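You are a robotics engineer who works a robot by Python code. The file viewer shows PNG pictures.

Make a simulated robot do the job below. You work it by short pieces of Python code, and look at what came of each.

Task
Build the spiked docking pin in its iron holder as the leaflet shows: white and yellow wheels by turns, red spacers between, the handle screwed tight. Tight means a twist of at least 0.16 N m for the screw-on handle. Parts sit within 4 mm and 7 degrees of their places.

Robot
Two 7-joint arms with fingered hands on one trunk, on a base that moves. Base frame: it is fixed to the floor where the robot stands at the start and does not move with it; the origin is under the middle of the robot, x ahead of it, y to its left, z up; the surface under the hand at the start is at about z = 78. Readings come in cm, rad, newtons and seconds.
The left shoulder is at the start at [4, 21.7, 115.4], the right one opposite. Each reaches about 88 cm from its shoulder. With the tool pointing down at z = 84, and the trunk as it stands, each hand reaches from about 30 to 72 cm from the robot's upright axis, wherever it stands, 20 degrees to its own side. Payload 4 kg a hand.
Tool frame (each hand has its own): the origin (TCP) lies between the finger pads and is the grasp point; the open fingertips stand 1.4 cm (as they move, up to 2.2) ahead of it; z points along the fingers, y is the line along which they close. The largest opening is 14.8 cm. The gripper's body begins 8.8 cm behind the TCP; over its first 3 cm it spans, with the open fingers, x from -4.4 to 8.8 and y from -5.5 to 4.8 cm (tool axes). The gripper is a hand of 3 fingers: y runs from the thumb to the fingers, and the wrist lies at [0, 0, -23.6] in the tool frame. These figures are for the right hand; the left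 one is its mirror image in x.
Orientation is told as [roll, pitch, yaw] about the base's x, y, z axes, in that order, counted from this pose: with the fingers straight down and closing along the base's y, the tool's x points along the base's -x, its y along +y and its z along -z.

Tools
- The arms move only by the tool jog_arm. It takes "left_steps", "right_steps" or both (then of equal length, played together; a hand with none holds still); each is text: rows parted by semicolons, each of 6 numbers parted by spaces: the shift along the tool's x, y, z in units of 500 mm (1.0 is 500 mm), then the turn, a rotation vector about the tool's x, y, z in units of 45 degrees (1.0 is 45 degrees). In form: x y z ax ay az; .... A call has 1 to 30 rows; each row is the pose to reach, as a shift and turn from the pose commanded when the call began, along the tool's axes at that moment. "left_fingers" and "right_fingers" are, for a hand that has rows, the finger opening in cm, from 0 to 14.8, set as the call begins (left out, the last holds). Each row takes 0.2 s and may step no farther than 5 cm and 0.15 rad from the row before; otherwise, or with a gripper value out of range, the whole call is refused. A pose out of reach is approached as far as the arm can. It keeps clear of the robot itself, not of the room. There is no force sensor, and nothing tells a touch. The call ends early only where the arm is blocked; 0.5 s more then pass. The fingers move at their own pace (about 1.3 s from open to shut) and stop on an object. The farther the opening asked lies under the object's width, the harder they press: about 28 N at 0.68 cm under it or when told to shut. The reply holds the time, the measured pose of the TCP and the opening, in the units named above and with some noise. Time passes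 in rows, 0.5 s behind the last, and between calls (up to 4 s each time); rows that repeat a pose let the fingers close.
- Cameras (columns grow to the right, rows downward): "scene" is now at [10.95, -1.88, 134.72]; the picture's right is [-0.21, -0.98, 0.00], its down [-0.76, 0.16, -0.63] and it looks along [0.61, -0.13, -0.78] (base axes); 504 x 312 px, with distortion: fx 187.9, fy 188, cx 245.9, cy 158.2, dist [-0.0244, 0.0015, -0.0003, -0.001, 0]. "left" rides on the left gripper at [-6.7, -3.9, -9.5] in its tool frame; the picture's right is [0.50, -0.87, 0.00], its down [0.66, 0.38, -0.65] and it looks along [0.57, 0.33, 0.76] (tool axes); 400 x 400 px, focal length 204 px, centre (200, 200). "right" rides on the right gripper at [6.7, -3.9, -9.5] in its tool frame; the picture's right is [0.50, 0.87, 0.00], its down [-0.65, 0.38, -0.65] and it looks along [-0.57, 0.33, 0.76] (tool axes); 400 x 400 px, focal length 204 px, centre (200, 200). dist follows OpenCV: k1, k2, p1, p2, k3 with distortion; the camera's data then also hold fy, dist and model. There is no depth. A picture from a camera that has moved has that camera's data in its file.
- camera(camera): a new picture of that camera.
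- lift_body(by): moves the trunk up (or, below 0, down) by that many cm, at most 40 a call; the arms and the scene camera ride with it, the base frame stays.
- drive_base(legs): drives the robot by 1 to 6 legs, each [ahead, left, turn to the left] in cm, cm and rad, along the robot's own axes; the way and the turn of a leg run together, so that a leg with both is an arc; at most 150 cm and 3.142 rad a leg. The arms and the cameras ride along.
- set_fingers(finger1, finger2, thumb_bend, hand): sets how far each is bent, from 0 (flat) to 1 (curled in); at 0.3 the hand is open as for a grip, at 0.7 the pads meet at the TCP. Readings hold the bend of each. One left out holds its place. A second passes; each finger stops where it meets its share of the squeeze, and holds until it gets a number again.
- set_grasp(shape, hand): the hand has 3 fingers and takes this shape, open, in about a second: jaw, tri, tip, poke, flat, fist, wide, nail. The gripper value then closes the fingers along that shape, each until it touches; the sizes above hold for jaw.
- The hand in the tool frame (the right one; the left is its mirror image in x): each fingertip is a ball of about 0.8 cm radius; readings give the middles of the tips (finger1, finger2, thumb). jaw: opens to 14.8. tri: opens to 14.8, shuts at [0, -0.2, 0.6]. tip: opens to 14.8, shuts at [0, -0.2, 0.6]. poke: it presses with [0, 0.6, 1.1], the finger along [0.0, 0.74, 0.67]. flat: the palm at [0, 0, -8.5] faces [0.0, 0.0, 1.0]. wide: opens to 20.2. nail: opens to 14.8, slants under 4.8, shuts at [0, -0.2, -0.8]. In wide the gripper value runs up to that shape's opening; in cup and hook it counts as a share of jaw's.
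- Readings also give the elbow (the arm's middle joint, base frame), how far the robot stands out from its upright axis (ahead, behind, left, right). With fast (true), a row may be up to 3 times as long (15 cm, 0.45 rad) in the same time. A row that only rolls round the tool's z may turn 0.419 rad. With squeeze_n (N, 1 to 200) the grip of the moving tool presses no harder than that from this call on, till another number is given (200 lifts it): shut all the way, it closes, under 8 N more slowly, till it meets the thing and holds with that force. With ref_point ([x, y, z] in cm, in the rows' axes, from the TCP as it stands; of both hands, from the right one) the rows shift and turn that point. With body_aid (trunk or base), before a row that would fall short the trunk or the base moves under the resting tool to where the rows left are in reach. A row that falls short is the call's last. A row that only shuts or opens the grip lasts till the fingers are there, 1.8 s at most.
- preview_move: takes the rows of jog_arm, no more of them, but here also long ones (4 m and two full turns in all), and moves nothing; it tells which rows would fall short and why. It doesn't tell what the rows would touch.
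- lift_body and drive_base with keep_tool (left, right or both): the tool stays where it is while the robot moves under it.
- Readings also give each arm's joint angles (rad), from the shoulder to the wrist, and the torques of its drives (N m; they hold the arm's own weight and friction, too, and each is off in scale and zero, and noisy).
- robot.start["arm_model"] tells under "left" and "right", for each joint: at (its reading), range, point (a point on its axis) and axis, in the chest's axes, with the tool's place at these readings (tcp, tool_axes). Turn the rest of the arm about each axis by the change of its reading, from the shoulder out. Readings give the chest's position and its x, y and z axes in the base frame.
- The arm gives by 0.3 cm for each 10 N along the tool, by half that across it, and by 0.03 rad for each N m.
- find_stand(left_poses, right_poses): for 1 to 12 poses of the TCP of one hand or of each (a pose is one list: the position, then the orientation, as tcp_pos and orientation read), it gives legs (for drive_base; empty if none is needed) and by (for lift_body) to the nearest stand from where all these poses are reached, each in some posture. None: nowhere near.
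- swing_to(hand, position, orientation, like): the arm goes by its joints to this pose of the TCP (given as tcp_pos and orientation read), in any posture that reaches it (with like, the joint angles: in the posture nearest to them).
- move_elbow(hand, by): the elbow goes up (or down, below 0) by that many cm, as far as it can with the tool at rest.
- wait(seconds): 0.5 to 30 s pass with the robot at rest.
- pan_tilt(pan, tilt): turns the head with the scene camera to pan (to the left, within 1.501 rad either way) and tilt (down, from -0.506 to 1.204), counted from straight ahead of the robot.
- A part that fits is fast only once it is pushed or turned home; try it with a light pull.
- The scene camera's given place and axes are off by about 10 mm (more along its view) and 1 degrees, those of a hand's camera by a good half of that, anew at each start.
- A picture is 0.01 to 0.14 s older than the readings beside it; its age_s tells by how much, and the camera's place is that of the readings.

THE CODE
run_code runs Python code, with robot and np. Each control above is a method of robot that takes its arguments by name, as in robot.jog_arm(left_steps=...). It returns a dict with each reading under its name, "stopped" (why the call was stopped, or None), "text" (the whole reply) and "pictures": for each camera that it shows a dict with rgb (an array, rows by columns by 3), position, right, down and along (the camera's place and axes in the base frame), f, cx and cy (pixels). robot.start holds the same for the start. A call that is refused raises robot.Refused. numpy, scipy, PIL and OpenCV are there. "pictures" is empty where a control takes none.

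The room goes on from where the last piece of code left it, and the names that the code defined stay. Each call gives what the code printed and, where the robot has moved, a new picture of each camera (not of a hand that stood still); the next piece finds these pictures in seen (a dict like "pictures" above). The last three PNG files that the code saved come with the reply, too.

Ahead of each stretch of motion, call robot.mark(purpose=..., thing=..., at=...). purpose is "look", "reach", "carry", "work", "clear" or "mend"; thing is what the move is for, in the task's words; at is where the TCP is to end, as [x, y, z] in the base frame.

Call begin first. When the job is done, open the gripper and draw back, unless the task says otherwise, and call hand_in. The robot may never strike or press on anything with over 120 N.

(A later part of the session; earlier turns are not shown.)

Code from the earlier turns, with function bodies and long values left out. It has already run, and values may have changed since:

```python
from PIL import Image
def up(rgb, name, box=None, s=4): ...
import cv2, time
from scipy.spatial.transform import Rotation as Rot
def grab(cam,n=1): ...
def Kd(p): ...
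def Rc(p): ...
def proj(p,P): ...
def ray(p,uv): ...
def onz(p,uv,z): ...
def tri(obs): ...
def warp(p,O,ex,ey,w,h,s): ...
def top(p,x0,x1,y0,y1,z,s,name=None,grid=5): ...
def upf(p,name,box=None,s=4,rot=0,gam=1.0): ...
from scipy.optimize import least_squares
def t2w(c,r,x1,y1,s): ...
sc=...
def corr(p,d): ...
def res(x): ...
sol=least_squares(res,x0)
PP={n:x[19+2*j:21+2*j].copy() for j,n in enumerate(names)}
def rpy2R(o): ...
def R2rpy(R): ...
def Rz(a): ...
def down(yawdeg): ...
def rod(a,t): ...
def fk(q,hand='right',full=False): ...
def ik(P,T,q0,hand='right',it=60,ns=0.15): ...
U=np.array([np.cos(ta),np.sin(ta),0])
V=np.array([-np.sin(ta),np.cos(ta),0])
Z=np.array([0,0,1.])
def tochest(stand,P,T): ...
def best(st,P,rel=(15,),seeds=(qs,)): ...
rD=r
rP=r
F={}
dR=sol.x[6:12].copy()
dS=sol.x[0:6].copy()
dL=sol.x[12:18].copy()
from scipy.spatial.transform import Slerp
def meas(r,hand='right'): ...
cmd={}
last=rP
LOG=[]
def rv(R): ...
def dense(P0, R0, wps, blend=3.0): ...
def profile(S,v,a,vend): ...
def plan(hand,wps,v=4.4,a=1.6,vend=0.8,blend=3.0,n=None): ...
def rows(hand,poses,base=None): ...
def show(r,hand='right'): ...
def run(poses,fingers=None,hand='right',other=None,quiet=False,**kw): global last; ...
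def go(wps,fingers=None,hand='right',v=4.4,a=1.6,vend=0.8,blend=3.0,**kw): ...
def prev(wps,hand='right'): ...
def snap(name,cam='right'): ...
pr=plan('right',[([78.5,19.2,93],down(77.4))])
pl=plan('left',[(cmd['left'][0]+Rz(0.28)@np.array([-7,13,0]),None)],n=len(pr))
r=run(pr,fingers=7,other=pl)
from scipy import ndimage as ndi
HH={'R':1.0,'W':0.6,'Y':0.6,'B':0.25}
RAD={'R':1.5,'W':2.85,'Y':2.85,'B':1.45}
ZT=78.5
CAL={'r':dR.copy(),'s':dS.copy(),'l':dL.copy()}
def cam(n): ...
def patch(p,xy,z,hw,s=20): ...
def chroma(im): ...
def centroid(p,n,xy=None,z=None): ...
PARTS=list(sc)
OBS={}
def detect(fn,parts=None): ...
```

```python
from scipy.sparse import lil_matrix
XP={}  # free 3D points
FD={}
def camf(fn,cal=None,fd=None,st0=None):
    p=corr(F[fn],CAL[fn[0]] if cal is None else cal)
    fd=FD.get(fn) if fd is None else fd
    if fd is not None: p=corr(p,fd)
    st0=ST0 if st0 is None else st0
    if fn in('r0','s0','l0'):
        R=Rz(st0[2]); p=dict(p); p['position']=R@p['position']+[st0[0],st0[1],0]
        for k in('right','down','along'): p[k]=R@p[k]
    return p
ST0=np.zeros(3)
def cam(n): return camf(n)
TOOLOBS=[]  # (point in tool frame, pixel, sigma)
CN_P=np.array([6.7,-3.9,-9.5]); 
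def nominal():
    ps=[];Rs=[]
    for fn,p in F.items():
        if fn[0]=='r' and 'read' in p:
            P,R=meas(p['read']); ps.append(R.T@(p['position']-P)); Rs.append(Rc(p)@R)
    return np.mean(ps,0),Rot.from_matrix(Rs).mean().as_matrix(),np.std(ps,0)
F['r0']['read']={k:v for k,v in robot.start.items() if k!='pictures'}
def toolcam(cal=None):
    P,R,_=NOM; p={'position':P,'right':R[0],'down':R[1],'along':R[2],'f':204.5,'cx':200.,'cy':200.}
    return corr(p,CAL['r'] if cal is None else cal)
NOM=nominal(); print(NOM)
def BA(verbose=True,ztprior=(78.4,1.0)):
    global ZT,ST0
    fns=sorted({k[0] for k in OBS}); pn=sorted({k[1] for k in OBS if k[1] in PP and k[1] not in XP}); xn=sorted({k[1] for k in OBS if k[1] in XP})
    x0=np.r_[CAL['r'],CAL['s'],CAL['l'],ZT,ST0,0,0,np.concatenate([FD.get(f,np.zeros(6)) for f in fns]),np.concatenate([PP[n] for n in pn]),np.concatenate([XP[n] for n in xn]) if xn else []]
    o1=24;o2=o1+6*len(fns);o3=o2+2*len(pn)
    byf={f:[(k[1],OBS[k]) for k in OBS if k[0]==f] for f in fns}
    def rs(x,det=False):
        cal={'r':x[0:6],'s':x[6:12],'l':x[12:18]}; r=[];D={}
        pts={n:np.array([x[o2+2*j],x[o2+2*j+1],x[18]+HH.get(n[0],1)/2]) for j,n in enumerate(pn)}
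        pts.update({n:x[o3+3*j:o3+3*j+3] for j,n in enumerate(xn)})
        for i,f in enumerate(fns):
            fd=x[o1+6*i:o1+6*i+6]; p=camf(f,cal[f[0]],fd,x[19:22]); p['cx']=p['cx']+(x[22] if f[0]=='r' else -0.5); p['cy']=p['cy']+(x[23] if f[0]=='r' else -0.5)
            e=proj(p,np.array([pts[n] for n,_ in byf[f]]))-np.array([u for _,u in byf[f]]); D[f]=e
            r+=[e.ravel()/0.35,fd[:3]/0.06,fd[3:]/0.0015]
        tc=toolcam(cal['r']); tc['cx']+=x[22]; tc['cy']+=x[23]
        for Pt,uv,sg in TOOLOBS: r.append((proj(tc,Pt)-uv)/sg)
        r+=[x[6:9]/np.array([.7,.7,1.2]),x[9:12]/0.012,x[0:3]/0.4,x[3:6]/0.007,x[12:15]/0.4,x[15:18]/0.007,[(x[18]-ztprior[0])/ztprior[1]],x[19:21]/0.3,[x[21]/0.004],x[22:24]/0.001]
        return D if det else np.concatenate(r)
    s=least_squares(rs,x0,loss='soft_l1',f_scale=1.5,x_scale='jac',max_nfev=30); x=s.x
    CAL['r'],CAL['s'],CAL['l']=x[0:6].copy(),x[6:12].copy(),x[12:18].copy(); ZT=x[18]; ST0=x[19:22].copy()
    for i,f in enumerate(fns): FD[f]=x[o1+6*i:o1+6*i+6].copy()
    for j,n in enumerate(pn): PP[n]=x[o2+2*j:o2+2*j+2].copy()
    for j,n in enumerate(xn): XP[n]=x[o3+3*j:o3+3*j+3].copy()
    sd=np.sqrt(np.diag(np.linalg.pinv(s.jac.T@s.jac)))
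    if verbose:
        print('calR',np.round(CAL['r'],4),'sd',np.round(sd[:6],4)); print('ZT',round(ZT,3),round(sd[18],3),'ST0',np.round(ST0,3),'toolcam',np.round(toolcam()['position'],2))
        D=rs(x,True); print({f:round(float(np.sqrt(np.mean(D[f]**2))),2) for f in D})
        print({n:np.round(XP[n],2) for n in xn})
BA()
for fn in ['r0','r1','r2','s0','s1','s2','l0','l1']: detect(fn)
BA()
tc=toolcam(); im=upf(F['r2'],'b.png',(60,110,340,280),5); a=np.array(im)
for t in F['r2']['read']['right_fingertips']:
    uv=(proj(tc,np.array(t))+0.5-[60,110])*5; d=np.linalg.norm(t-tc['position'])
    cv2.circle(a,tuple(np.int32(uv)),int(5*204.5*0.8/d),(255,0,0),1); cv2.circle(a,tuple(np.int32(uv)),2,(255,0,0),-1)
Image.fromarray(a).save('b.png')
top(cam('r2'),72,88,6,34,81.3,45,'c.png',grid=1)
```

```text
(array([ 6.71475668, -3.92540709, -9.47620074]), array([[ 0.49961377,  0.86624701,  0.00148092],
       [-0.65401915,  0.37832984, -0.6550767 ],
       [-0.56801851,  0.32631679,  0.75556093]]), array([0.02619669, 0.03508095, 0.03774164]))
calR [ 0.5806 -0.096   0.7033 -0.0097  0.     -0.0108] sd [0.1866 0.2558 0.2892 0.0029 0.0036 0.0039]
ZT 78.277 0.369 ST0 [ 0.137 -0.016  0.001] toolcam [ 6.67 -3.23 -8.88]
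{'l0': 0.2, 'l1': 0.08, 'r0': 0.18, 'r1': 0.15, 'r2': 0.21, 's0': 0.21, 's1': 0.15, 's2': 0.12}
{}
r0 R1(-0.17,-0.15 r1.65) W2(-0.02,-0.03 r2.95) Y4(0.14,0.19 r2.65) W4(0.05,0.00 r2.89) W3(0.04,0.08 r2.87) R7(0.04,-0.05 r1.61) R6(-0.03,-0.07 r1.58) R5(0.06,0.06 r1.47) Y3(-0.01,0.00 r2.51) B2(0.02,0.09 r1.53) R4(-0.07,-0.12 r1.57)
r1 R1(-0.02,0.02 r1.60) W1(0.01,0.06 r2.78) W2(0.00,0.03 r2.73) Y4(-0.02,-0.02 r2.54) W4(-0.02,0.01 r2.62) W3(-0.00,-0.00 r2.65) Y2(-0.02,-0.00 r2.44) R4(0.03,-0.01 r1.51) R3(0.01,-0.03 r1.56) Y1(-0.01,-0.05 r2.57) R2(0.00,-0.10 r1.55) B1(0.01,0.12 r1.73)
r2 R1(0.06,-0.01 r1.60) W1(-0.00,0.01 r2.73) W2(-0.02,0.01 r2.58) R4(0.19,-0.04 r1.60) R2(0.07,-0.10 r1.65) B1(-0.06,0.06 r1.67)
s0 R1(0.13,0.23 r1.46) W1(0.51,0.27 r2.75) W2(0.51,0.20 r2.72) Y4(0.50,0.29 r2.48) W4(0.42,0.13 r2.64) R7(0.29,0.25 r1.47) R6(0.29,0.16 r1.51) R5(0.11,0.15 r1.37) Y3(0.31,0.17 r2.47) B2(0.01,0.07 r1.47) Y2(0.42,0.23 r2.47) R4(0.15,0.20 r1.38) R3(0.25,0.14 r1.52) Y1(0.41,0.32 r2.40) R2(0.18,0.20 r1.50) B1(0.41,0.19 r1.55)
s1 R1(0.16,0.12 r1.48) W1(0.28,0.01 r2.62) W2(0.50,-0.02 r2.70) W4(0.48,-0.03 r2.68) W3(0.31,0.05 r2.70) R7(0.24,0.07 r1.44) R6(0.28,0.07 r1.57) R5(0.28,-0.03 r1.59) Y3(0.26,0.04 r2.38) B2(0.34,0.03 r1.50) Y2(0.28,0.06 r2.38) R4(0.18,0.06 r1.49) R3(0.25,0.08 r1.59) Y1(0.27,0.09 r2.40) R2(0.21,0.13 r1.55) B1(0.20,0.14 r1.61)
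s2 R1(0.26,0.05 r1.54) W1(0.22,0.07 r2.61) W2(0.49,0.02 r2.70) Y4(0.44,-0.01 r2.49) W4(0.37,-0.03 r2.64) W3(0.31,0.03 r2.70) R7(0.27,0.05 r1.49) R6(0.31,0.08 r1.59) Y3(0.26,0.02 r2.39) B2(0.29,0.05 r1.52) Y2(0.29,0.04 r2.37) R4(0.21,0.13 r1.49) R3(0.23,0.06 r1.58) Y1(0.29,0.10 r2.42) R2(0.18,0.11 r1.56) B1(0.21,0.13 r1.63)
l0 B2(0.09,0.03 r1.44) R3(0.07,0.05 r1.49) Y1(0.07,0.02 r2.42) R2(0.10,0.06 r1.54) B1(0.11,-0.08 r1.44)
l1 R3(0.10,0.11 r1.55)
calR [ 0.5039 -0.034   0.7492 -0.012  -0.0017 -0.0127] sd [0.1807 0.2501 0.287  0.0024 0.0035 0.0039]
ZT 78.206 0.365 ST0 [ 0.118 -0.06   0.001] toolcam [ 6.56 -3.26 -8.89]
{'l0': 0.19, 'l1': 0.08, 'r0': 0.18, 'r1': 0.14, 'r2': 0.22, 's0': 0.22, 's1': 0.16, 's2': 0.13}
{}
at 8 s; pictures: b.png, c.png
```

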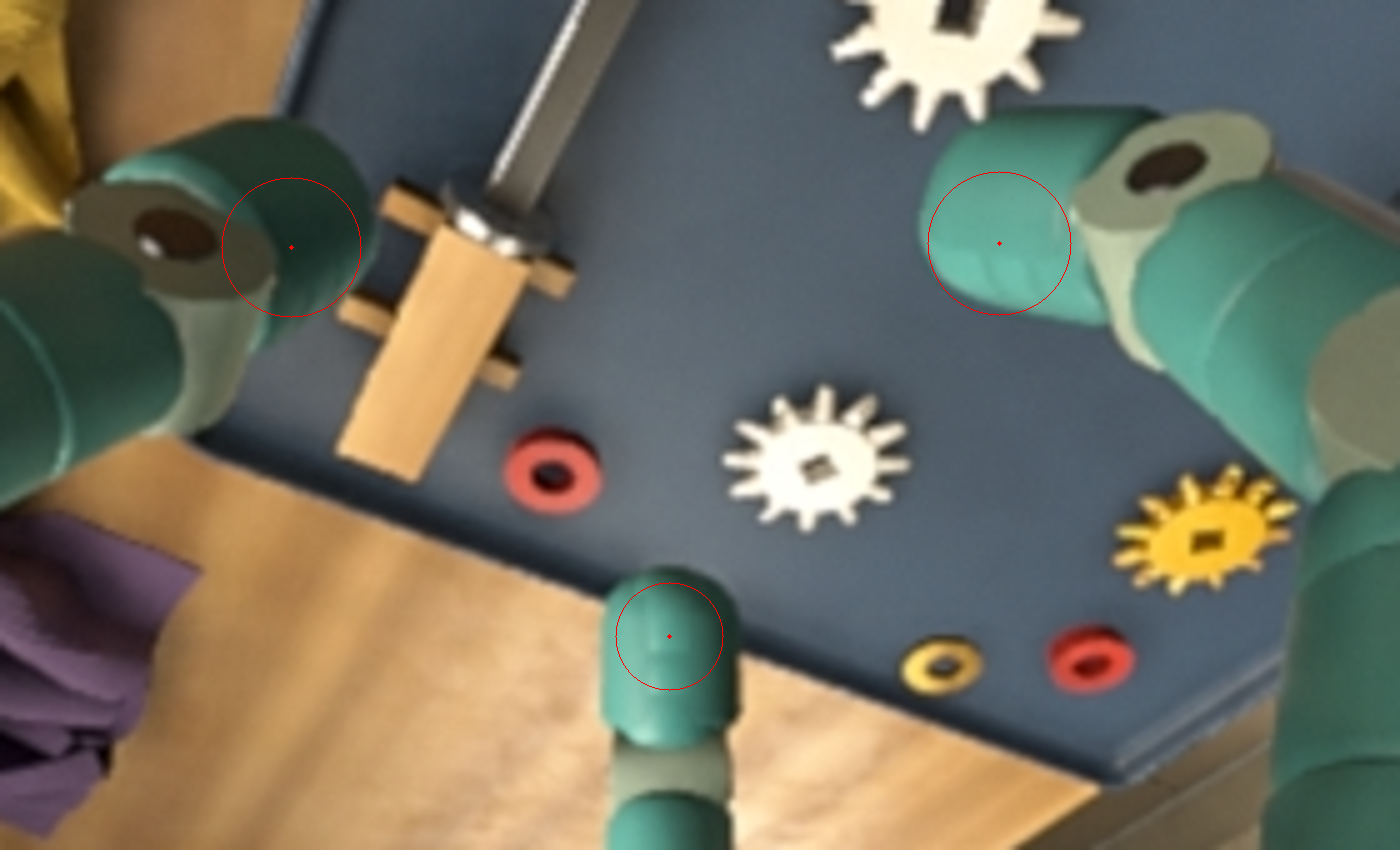

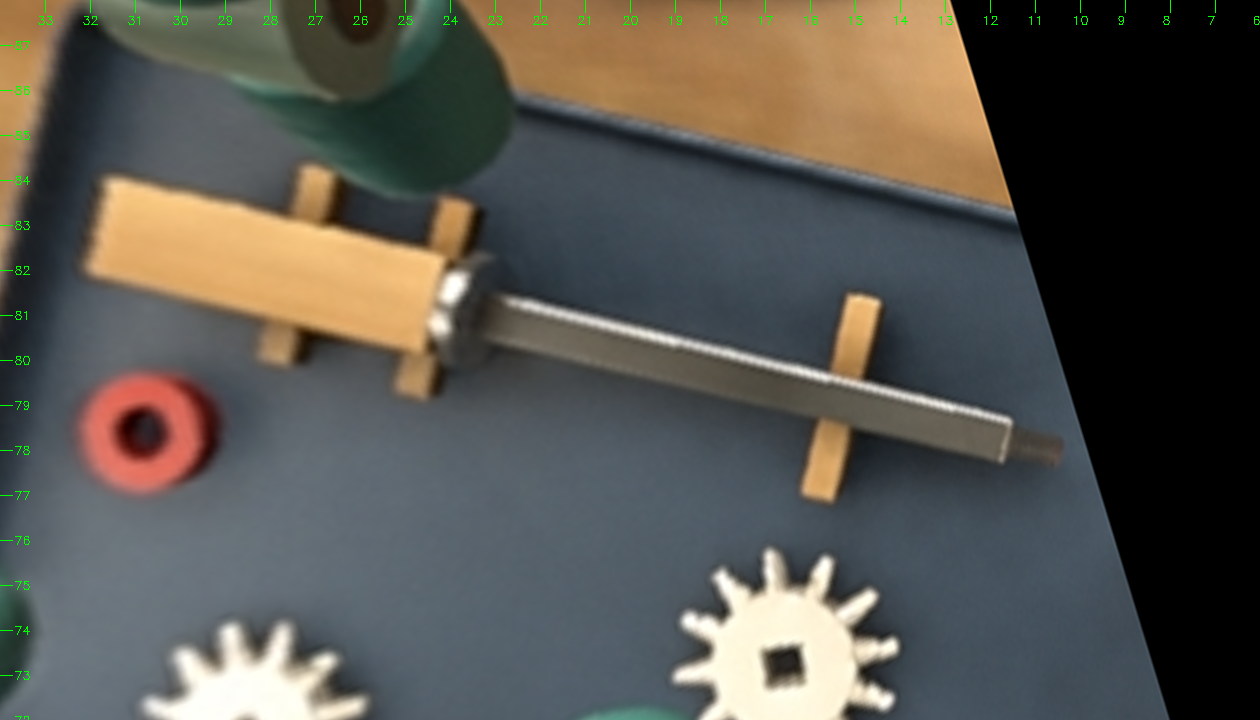

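```python
def tips_overlay(fn,name,box=(0,70,400,300),s=3.5,cals=None):
    a=np.array(upf(F[fn],name,box,s,gam=0.75))
    for cal,col in cals or [(CAL['r'],(255,0,0)),(np.zeros(6),(255,255,0))]:
        tc=toolcam(cal)
        for t in F[fn]['read']['right_fingertips']:
            t=np.array(t); v=t-tc['position']; v/=np.linalg.norm(v); e1=np.cross(v,[0,0,1]); e1/=np.linalg.norm(e1); e2=np.cross(v,e1)
            an=np.linspace(0,2*np.pi,60)[:,None]; uv=(proj(tc,t+0.8*(np.cos(an)*e1+np.sin(an)*e2))+0.5-box[:2])*s
            cv2.polylines(a,[np.int32(uv*16)],True,col,1,cv2.LINE_AA,4); c=(proj(tc,t)+0.5-box[:2])*s; cv2.circle(a,tuple(np.int32(c)),2,col,-1)
    Image.fromarray(a).save(name)
tips_overlay('r0','a.png'); tips_overlay('r2','b.png')
print(F['r0']['read']['right_fingertips'],F['r2']['read']['right_fingertips'])
```

```text
[[7.08, 4.13, 0.62], [-7.08, 4.12, 0.56], [-0.02, -8.13, 0.58]] [[3.59, 2.06, 0.6], [-3.64, 2.05, 0.61], [-0.04, -4.33, 0.6]]
at 8 s; pictures: a.png, b.png
```

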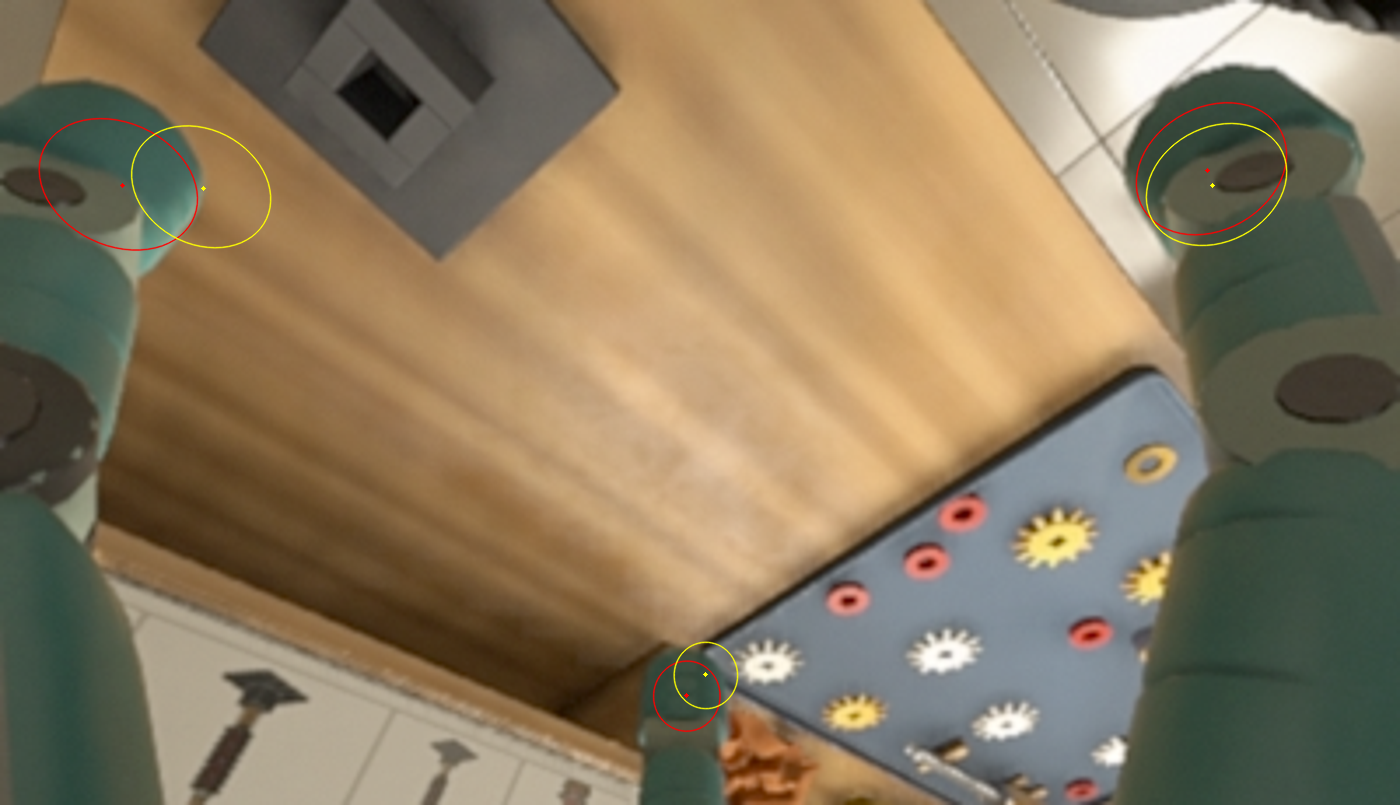

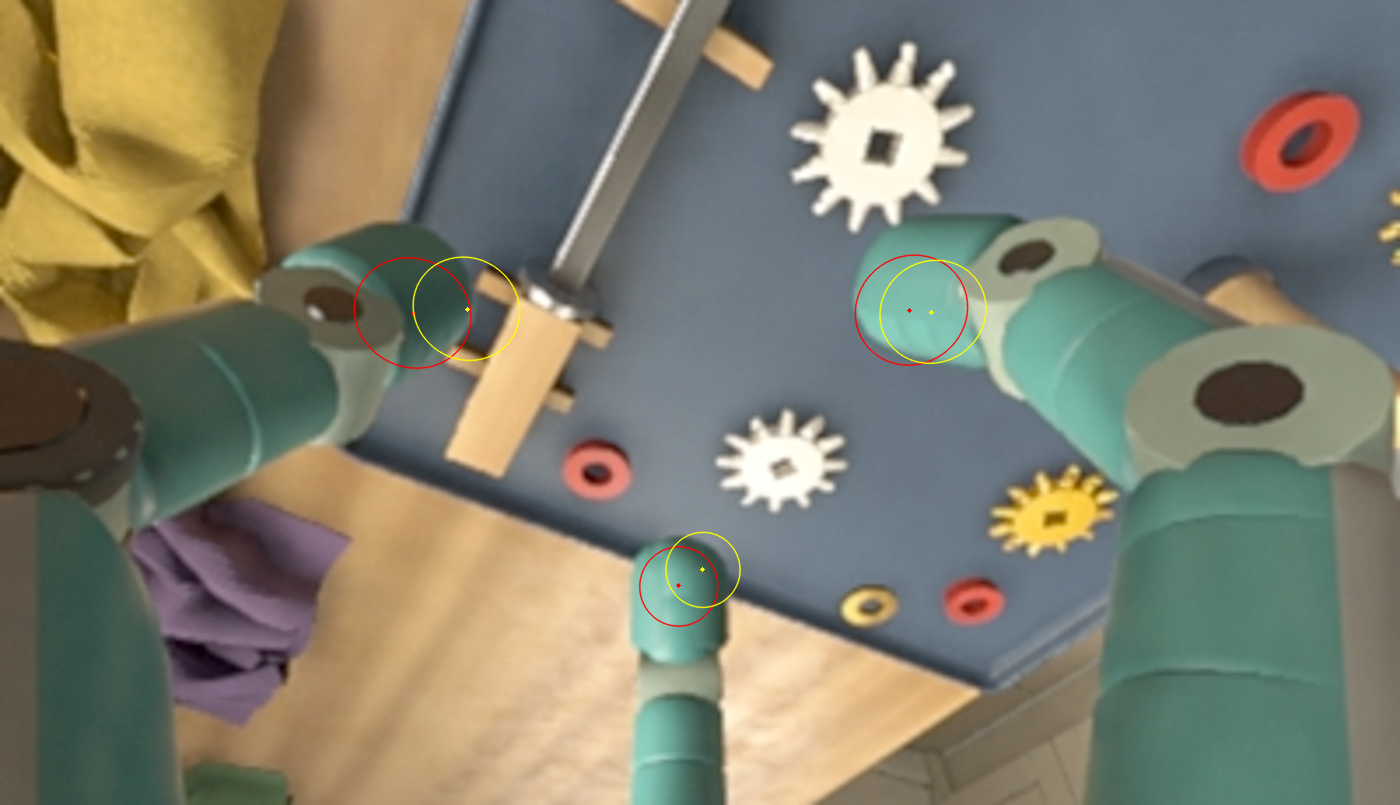

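```python
def px(X,Y,s,o=(0,0)): return np.array([o[0]+X/s-0.5,o[1]+Y/s-0.5])
c1,c2=cam('r1'),cam('r2')
for n,a,b in [('hE_far',(765,897),(383,600)),('hE_near',(853,860),(430,618)),('hN_far',(590,705),(447,464)),('hN_near',(668,660),(497,488)),('sE_far',(219,231),(656,78)),('sE_near',(266,204),(682,98)),('tip',(203,150),(692,35)),('dowel_far',(280,397),(523,185)),('dowel_near',(493,283),(655,275))]:
    X,e=tri([(c1,px(*a,10,(130,155))),(c2,px(*b,3))]); print(n,np.round(X,2),'u,v',np.round([X@U,X@V],2),e)
print({n:np.round(PP[n],2) for n in PARTS})
top(cam('r2'),76,86,8,26,80.7,70,'c.png',grid=1)
```

```text
hE_far [84.03 31.52 81.25] u,v [75.13 49.09] [array([0., 0.]), array([ 0. , -0.1])]
hE_near [81.95 32.32 80.92] u,v [72.92 49.41] [array([0.1, 0.1]), array([ 0.1, -0.2])]
hN_far [82.22 24.12 81.2 ] u,v [74.98 41.48] [array([-0., -0.]), array([0. , 0.1])]
hN_near [80.26 24.61 80.98] u,v [72.96 41.53] [array([0.3, 0.3]), array([ 0.1, -0.8])]
sE_far [78.51 11.46 80.53] u,v [74.12 28.31] [array([0.2, 0.1]), array([-0. , -0.6])]
sE_near [77.64 11.7  80.29] u,v [73.21 28.36] [array([-0.2, -0.1]), array([0. , 0.5])]
tip [77.82 10.38 79.8 ] u,v [73.68 27.11] [array([-0., -0.]), array([-0. ,  0.2])]
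dowel_far [81.46 14.96 79.55] u,v [76.23 32.37] [array([0.1, 0.1]), array([-0. , -0.4])]
dowel_near [76.68 16.22 79.17] u,v [71.3  32.55] [array([0.1, 0. ]), array([ 0. , -0.1])]
{'R1': array([78.17, 33.02]), 'W1': array([70.57, 30.45]), 'W2': array([72.42, 17.12]), 'Y4': array([77.52,  4.58]), 'W4': array([74.95, -5.97]), 'W3': array([67.05,  5.22]), 'R7': array([65.23, -5.32]), 'R6': array([59.51, -3.03]), 'R5': array([54.79, -4.17]), 'Y3': array([53.75,  3.04]), 'B2': array([46.3 ,  3.22]), 'Y2': array([52.74, 12.77]), 'R4': array([59.79, 13.25]), 'R3': array([53.26, 22.41]), 'Y1': array([57.42, 29.78]), 'R2': array([57.62, 36.49]), 'B1': array([62.5 , 38.76])}
at 8 s; pictures: c.png
```

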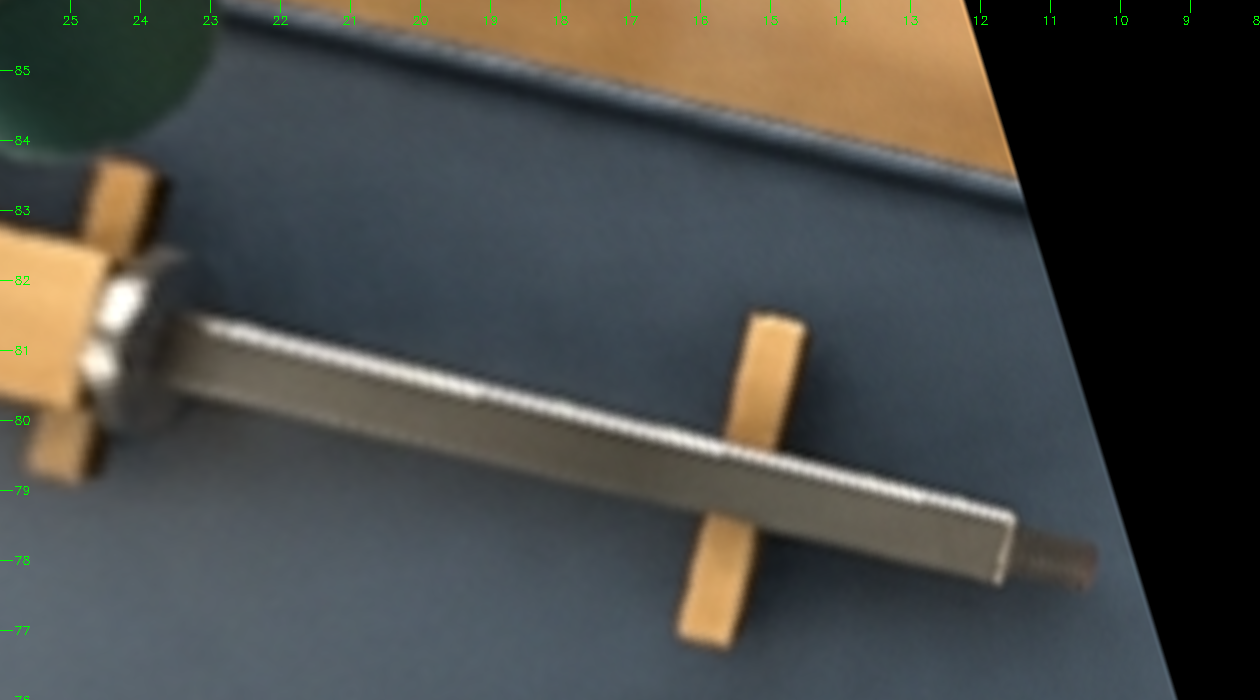

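```python
def bias():
    P,R=meas(last); return cmd['right'][0]-P
G=73.38*U+36.4*V+80.6*Z; print(G,bias())
robot.mark(purpose='reach',thing='axle',at=list(map(float,G)))
b=np.array([0.1,0.02,-0.18])
go([(G+b+[0,0,5],down(76.35)),(G+b,None)],fingers=4.0,v=3.0,vend=0.5,a=1.0)
snap('r3'); detect('r3'); tips_overlay('r3','a.png',box=(0,0,400,330),cals=[(CAL['r'],(255,0,0))])
print(last['right_fingertips'])
```

```text
[79.55318598 19.51601908 80.6       ] [ 0.14  0.02 -0.23]
t9.6 right [79.62 19.57 80.55] [-0.3  0.2 76.4] w 4.05 err [-0.03  0.03  0.13] [-0.29 -0.22  0.08] q [1.375, 0.553, -1.564, 1.182, -2.213, 1.7, 0.642] tq [27.77, 0.76, 7.73, -0.45, -0.01, -0.32, 0.29] cz 115.4 
r3 W1(0.14,0.16 r2.77) B1(0.03,0.11 r1.55)
[[2.44, 1.46, 0.58], [-2.34, 1.35, 0.61], [-0.13, -2.85, 0.57]]
at 10 s; pictures: scene, right, a.png
```

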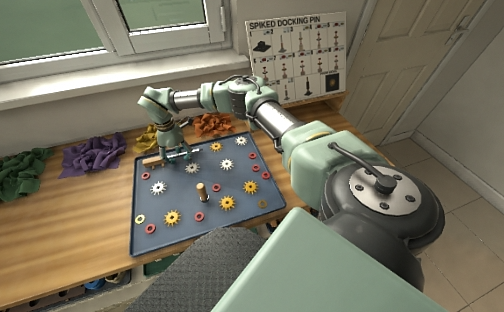

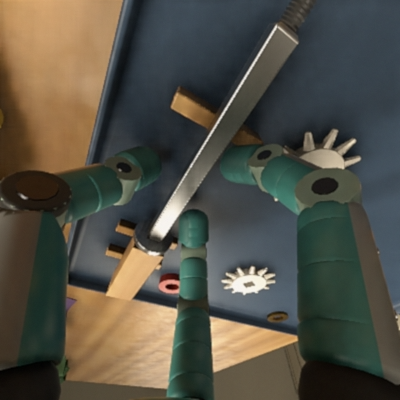

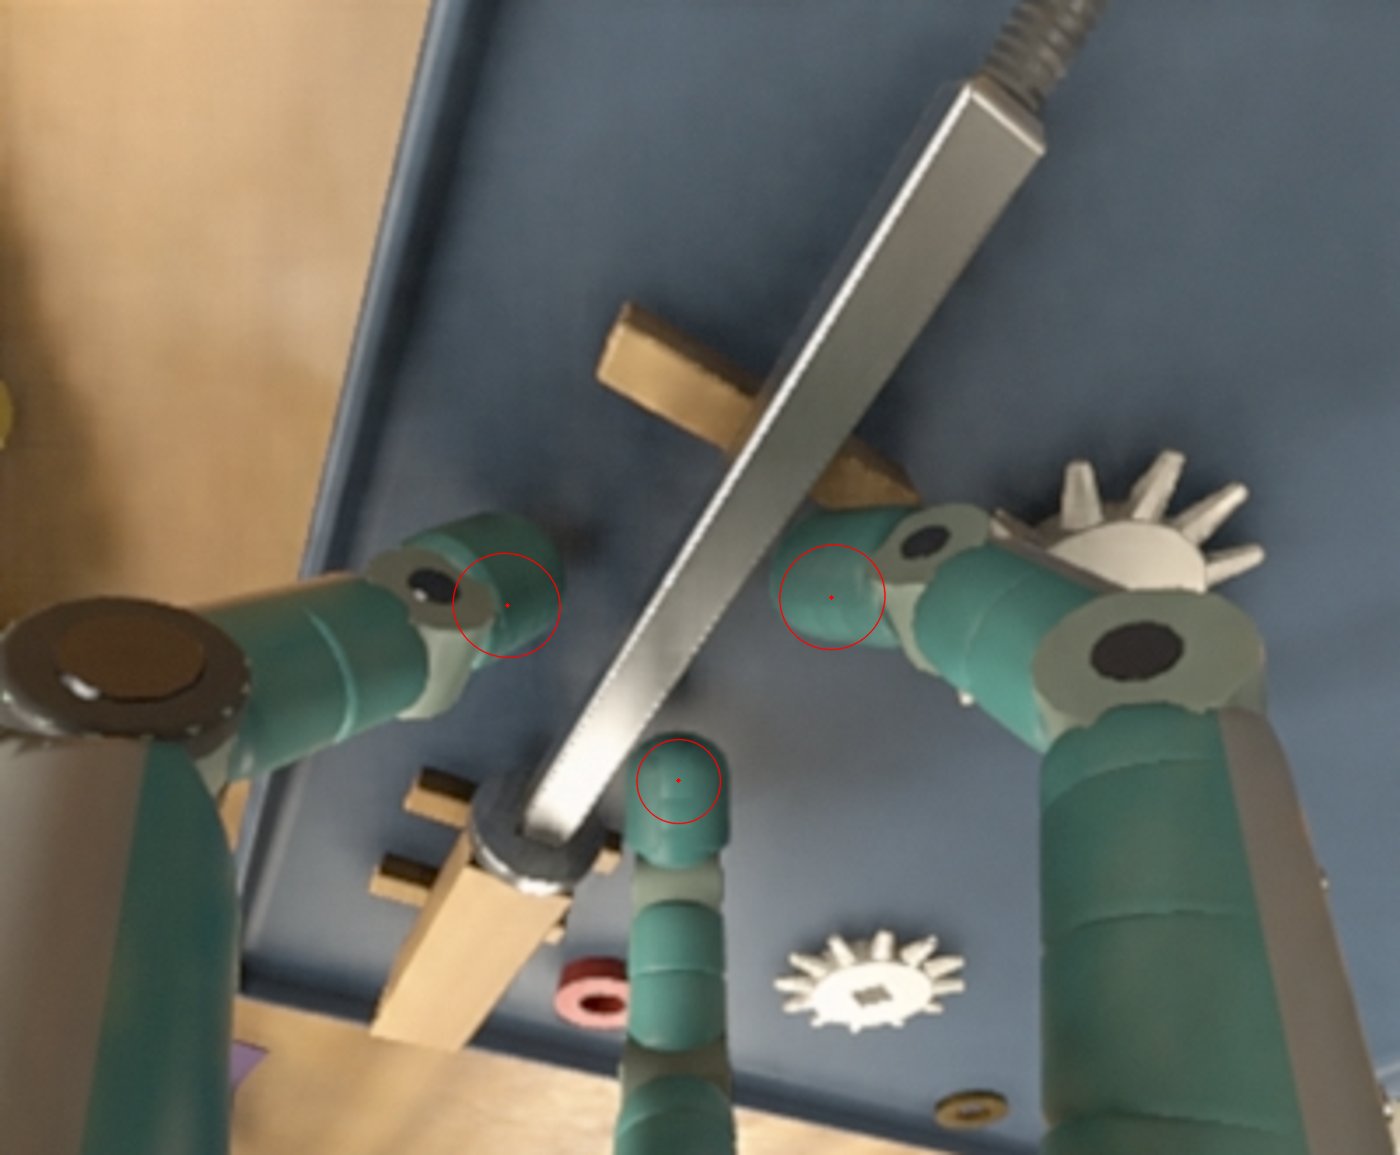

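```python
for n,a,b,c in [('hE_far',(765,897),(383,600),(369,1031)),('hE_near',(853,860),(430,618),(458,1051)),('hN_far',(590,705),(447,464),(470,863)),('hN_near',(668,660),(497,488),(573,900)),('sE_far',(219,231),(656,78),(968,85)),('sE_near',(266,204),(682,98),(1045,150))]:
    OBS[('r1',n)]=px(*a,10,(130,155)); OBS[('r2',n)]=px(*b,3); OBS[('r3',n)]=px(*c,3.5)
    XP[n]=tri([(cam(f),OBS[(f,n)]) for f in('r1','r2','r3')])[0]
NOM=nominal()
TOOLOBS=[]
for fn in ('r0','r2','r3'):
    for t in F[fn]['read']['right_fingertips']:
        TOOLOBS.append((np.array(t),proj(toolcam(),np.array(t)),4.0 if t[0]>-1 else 2.5))
BA()
def intool(X,fn):
    P,R=meas(F[fn]['read']); return R.T@(X-P)
for n in XP: print(n,np.round(intool(XP[n],'r3'),2))
```

```text
calR [ 5.324e-01 -3.750e-02  7.646e-01 -1.140e-02 -7.000e-04 -1.190e-02] sd [0.0758 0.0693 0.1153 0.0019 0.0026 0.0032]
ZT 78.206 0.131 ST0 [ 0.132 -0.053  0.001] toolcam [ 6.61 -3.25 -8.91]
{'l0': 0.19, 'l1': 0.08, 'r0': 0.18, 'r1': 0.22, 'r2': 0.39, 'r3': 0.15, 's0': 0.22, 's1': 0.16, 's2': 0.13}
{'hE_far': array([84.2 , 31.74, 81.07]), 'hE_near': array([82.  , 32.27, 81.06]), 'hN_far': array([82.3 , 24.21, 81.06]), 'hN_near': array([80.25, 24.54, 81.28]), 'sE_far': array([78.63, 11.5 , 80.37]), 'sE_near': array([77.66, 11.73, 80.44])}
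hE_far [-12.9   -1.6   -0.56]
hE_near [-12.91   0.66  -0.56]
hN_far [-5.14 -1.52 -0.52]
hN_near [-4.97  0.55 -0.75]
sE_far [ 8.08 -0.93  0.21]
sE_near [8.08 0.07 0.14]
at 10 s; pictures: none, as the robot has not moved
```

```python
robot.mark(purpose='reach',thing='axle',at=list(map(float,G)))
run([cmd['right']],fingers=0); print(last['right_fingertips'],last['right_bend'])
snap('r4')
robot.mark(purpose='carry',thing='axle',at=[77,18,90])
go([(cmd['right'][0]+[0,0,4],None),(np.array([77.5,18,90]),None)],v=3,a=1.0); print(last['right_fingertips'])
snap('r5')
def pair(a,b,name,box=(0,0,400,400),s=2,gam=0.85):
    ims=[np.array(upf(F[f],name,box,s,gam=gam)) for f in (a,b)]; Image.fromarray(np.hstack(ims)).save(name)
pair('r4','r5','a.png',(60,0,340,330),2.6)
```

```text
t11.2 right [79.63 19.55 80.57] [-0.3  0.2 76.4] w 1.4 err [-0.02  0.01  0.15] [-0.29 -0.22  0.08] q [1.375, 0.553, -1.564, 1.183, -2.213, 1.7, 0.642] tq [27.17, 0.25, 7.71, -0.39, 0.0, -0.16, 0.19] cz 115.4 
[[0.83, 0.61, 0.71], [-1.48, 0.79, 0.61], [0.03, -1.71, 0.56]] [0.68, 0.65, 0.65]
t13.2 right [77.25 18.09 90.25] [-0.3  0.3 76.4] w 1.41 err [-0.25  0.09  0.25] [-0.4  -0.2   0.08] q [1.553, 0.66, -1.585, 1.4, -2.185, 1.874, 0.665] tq [27.71, 0.25, 8.94, -0.41, 0.07, -0.17, 0.31] cz 115.4 
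[[0.34, 0.64, 0.24], [-0.58, 0.5, 0.14], [-0.02, -1.39, 0.52]]
at 13 s; pictures: scene, right, a.png
```

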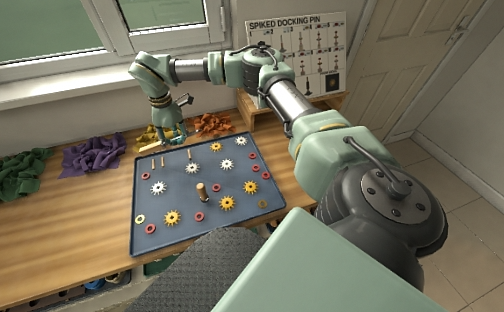

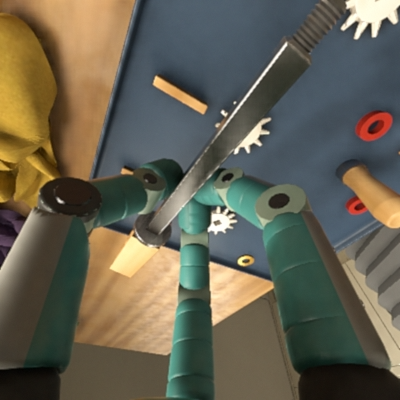

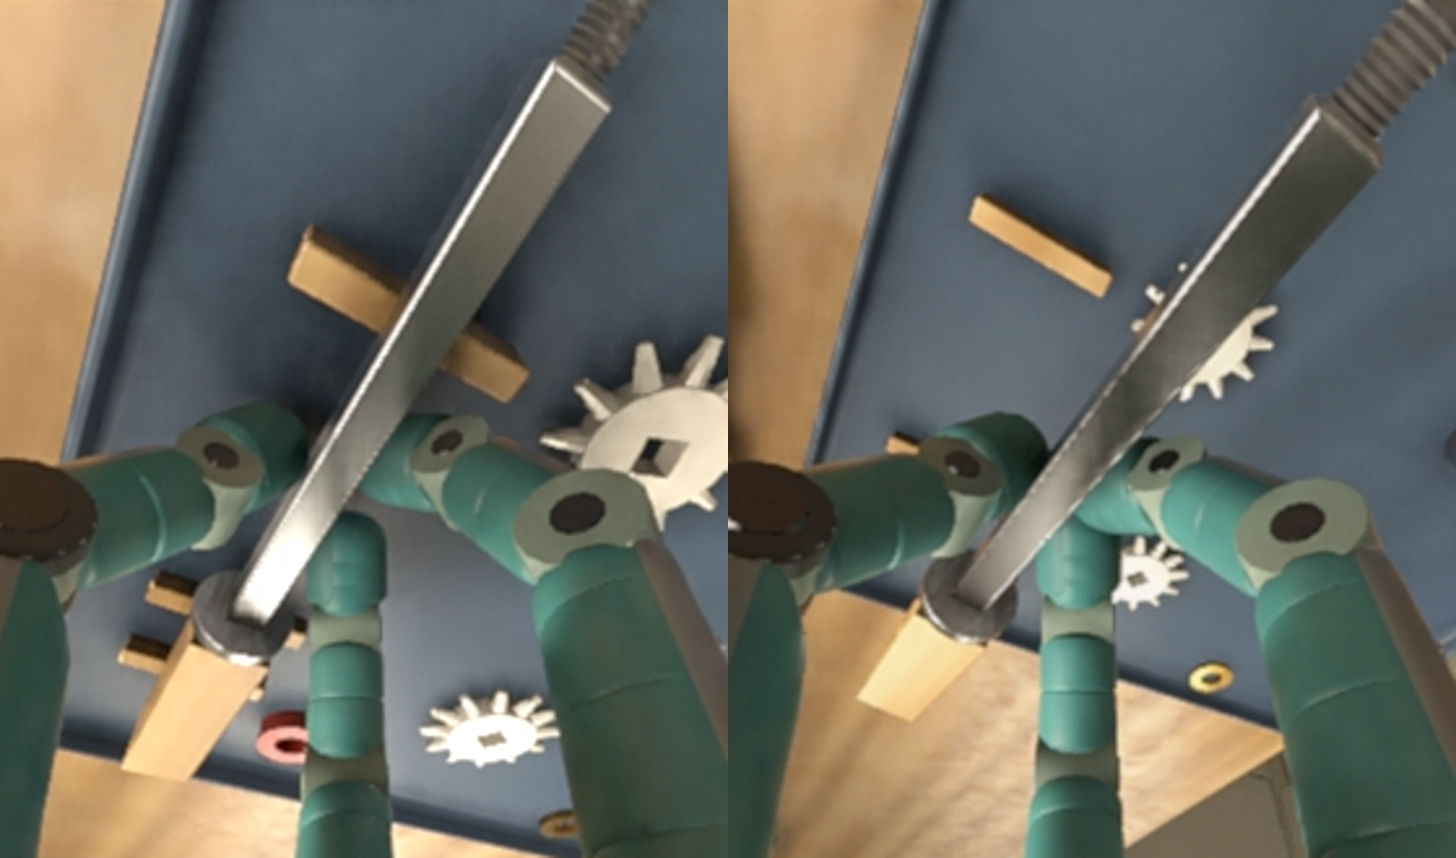

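```python
upf(F['r5'],'a.png',(95,200,195,290),11,gam=0.85); upf(F['r5'],'b.png',(240,0,360,110),9,gam=0.7)
upf(seen['scene'],'c.png',(125,105,215,175),12)
```

```text
at 13 s; pictures: a.png, b.png, c.png
```

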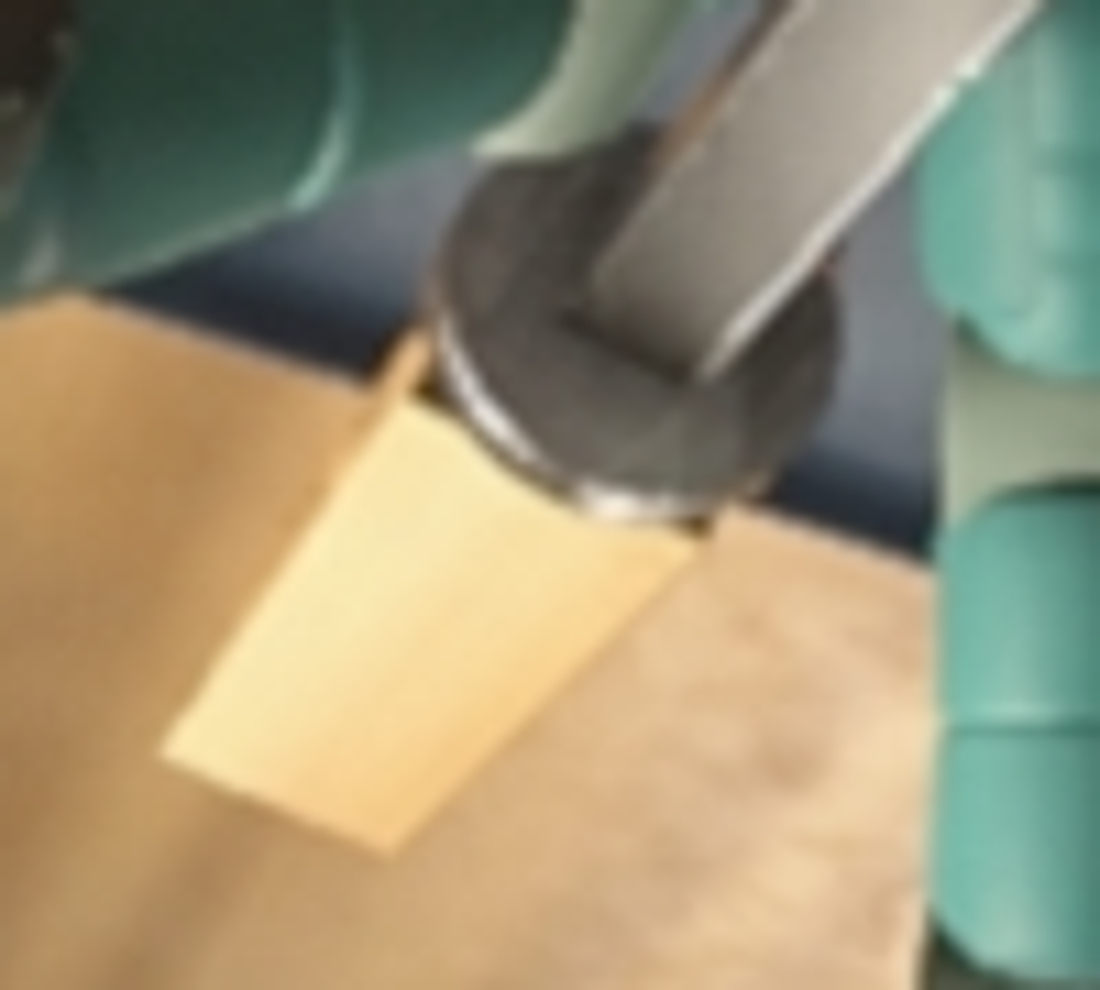

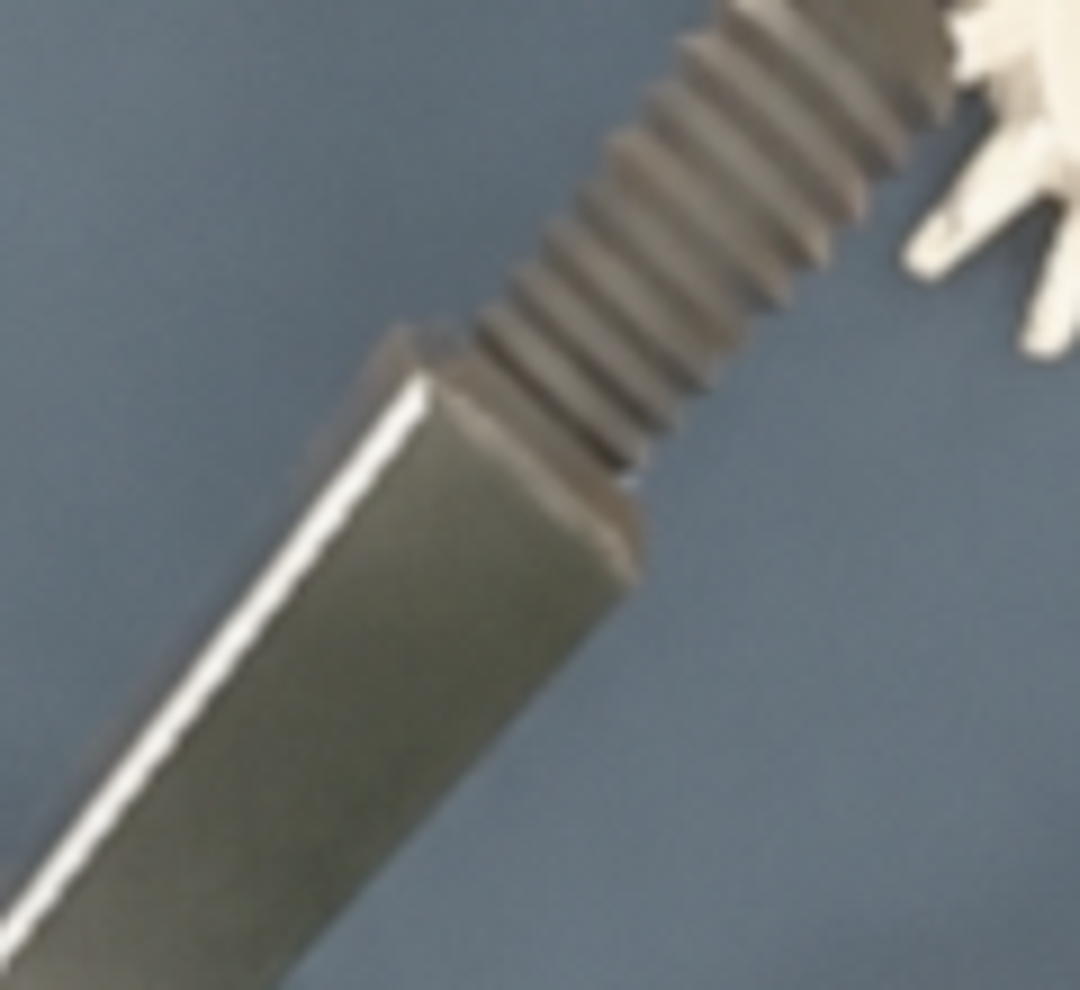

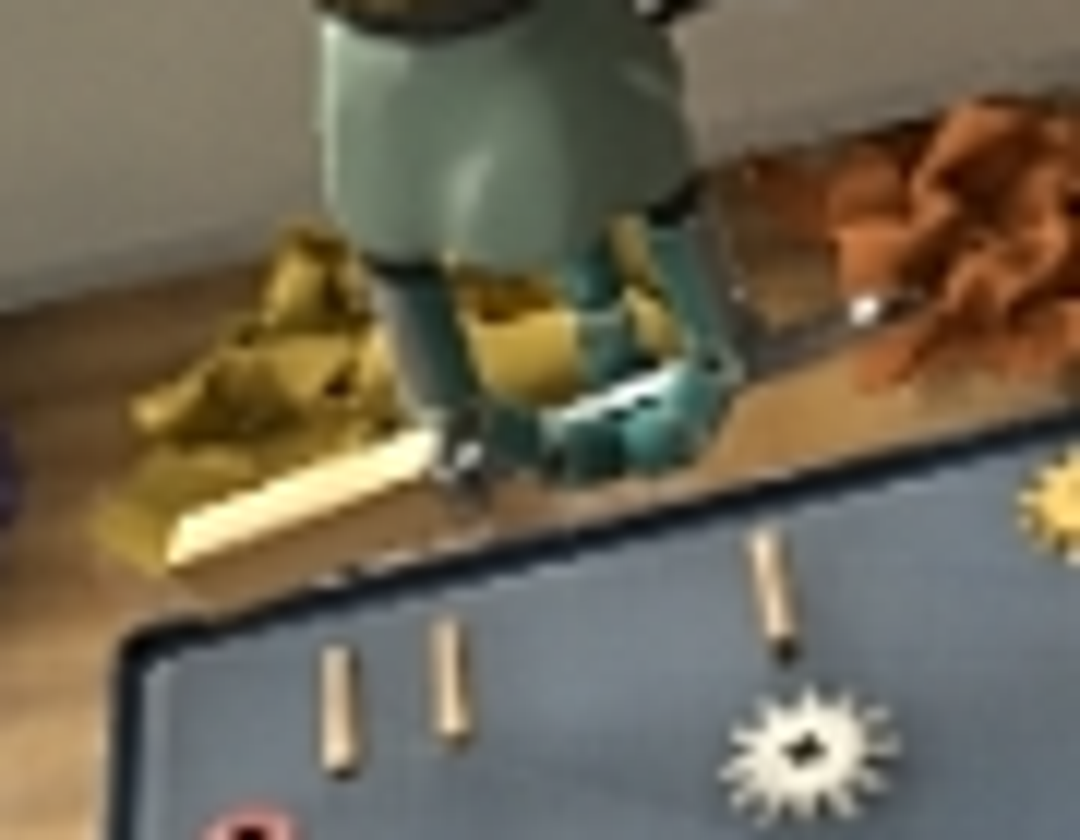

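```python
# axle frame: x along the axis toward the stub (0 at wooden end), y,z as the tool's at the pick
hw_,sw_=1.08,0.5
AX={'hE_far':[0,-hw_,-hw_],'hE_near':[0,hw_,-hw_],'hN_far':[7.85,-hw_,-hw_],'hN_near':[7.85,hw_,-hw_],'sE_far':[20.98,-sw_,-sw_],'sE_near':[20.98,sw_,-sw_],'sE_farlow':[20.98,-sw_,sw_]}
def pnp(c,model,obs,x0,w=None):
    P=np.array([model[k] for k in obs],float); uv=np.array(list(obs.values()))
    f=lambda x:(proj(c,P@Rot.from_rotvec(x[3:]).as_matrix().T+x[:3])-uv).ravel()
    s=least_squares(f,x0); sd=np.sqrt(np.diag(np.linalg.pinv(s.jac.T@s.jac)))*0.4
    return s.x,np.round(s.fun.reshape(-1,2),1),sd
o3={k:OBS[('r3',k)] for k in AX if ('r3',k) in OBS}
x,e,sd=pnp(toolcam(),AX,o3,[-12.9,-0.45,0.6,0,0,0]); print(np.round(x[:3],2),np.round(np.degrees(x[3:]),1),e.tolist())
A=(95,200);B=(240,0)
o5={'hE_far':px(160,752,11,A),'hE_near':px(390,858,11,A),'hN_far':px(405,395,11,A),'hN_near':px(706,540,11,A),'sE_far':px(422,368,9,B),'sE_near':px(640,577,9,B),'sE_farlow':px(398,322,9,B)}
x,e,sd=pnp(toolcam(),AX,o5,[-12.9,-0.45,3,0,0.2,0]); print(np.round(x[:3],2),np.round(np.degrees(x[3:]),1),e.tolist(),sd)
xa=x; Ra=Rot.from_rotvec(x[3:]).as_matrix(); print('at grip',x[:3]+Ra@[12.9,0,0])
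# holder
c0=cam('r0'); A=(45,0)
hb={'b1':(437,70),'b2':(83,577),'b3':(562,1008),'b4':(922,667)}
ht={'t1':(412,464),'t2':(252,664),'t3':(475,866),'t4':(636,700)}
hs={'s1':(427,588),'s2':(354,675),'s3':(459,773),'s4':(531,692)}
for n,a in hb.items(): print(n,np.round(onz(c0,px(*a,7,A),78.5),2))
print('blockfoot',np.round(onz(c0,px(675,650,7,A),78.5),2),np.round(onz(c0,px(462,432,7,A),78.5),2))
for z in (82,82.5,83,83.5):
    print(z,np.round(np.mean([onz(c0,px(*a,7,A),z) for a in ht.values()],0),2),np.round(np.mean([onz(c0,px(*a,7,A),z) for a in hs.values()],0),2))
print(np.round(np.mean([onz(c0,px(*a,7,A),78.5) for a in hb.values()],0),2))
```

```text
[-13.04  -0.46   0.56] [-1.6  0.2 -0.2] [[1.0, 0.1], [-0.5, 0.3], [-0.7, 0.1], [0.1, -0.5], [0.0, -0.0], [0.1, 0.1]]
[-12.95  -0.85   2.82] [-8.4 10.9  2.1] [[0.0, 0.3], [-0.2, -0.3], [0.1, -0.2], [0.1, 0.1], [-0.3, 0.1], [0.4, -0.1], [-0.0, 0.1]] [0.00839765 0.02564876 0.02333216 0.01139875 0.00332589 0.00141105]
at grip [-0.28966578 -0.55251791  0.36198641]
b1 [ 39.1 -44.6  78.5]
b2 [ 50.06 -48.94  78.5 ]
b3 [ 54.38 -38.04  78.5 ]
b4 [ 43.34 -33.71  78.5 ]
blockfoot [ 45.55 -38.26  78.5 ] [ 43.94 -42.99  78.5 ]
82 [ 47.05 -41.39  82.  ] [ 47.11 -41.43  82.  ]
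82.5 [ 46.85 -41.28  82.5 ] [ 46.9  -41.31  82.5 ]
83 [ 46.65 -41.16  83.  ] [ 46.7 -41.2  83. ]
83.5 [ 46.44 -41.05  83.5 ] [ 46.5  -41.08  83.5 ]
[ 46.72 -41.32  78.5 ]
at 13 s; pictures: none, as the robot has not moved
```

```python
HC=np.array([46.72,-41.3,82.9]); HY=np.radians(-21.6)
def axle_tool(end,xa,yaw=None):
    yaw=HY if yaw is None else yaw
    ez=Rz(yaw-np.pi/2)@[1,0,0]; Rw=np.array([Z,np.cross(ez,Z),ez]).T
    Ra=Rot.from_rotvec(xa[3:]).as_matrix(); Rt=Rw@Ra.T
    return np.array(end)-Rt@xa[:3],Rt
T1=axle_tool(HC+[0,0,4.5],xa); print(T1)
mid=(np.array([66,-6,101.]),Slerp([0,1],Rot.from_matrix([cmd['right'][1],T1[1]]))(0.5).as_matrix())
prev([mid,T1]); prev([mid,T1,axle_tool(HC+[0,0,-4.4],xa)])
```

```text
(array([ 46.25744887, -40.88474638, 100.66582419]), array([[-0.02123032, -0.97395055, -0.2257645 ],
       [-0.19068394,  0.22561473, -0.95537303],
       [ 0.98142188,  0.02276679, -0.1905066 ]]))
19 right hand would fall short: row 11, 12, 13, 14, 15, 16, 17, 18, 19 (row 11: joint 3, 5 at its end (1 is at the shoulder); short by 0.5 cm and 0.0 rad; another posture of the arm reaches the last pose; with body_aid the robot looks for a place from which the rows are in reach)
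right fingertips at the last pose, as now bent (base frame): [[45.5, -41.0, 101.1], [45.7, -40.7, 100.3], [47.4, -41.6, 100.8]]
21 right hand would fall short: row 11, 12, 13, 14, 15, 16, 17, 18, 19, 20, 21 (row 11: joint 3, 5 at its end (1 is at the shoulder); short by 0.7 cm and 0.017 rad; another posture of the arm reaches the last pose; with body_aid the robot looks for a place from which the rows are in reach)
right fingertips at the last pose, as now bent (base frame): [[45.5, -41.0, 92.2], [45.7, -40.7, 91.4], [47.4, -41.6, 91.9]]
at 13 s; pictures: scene
```

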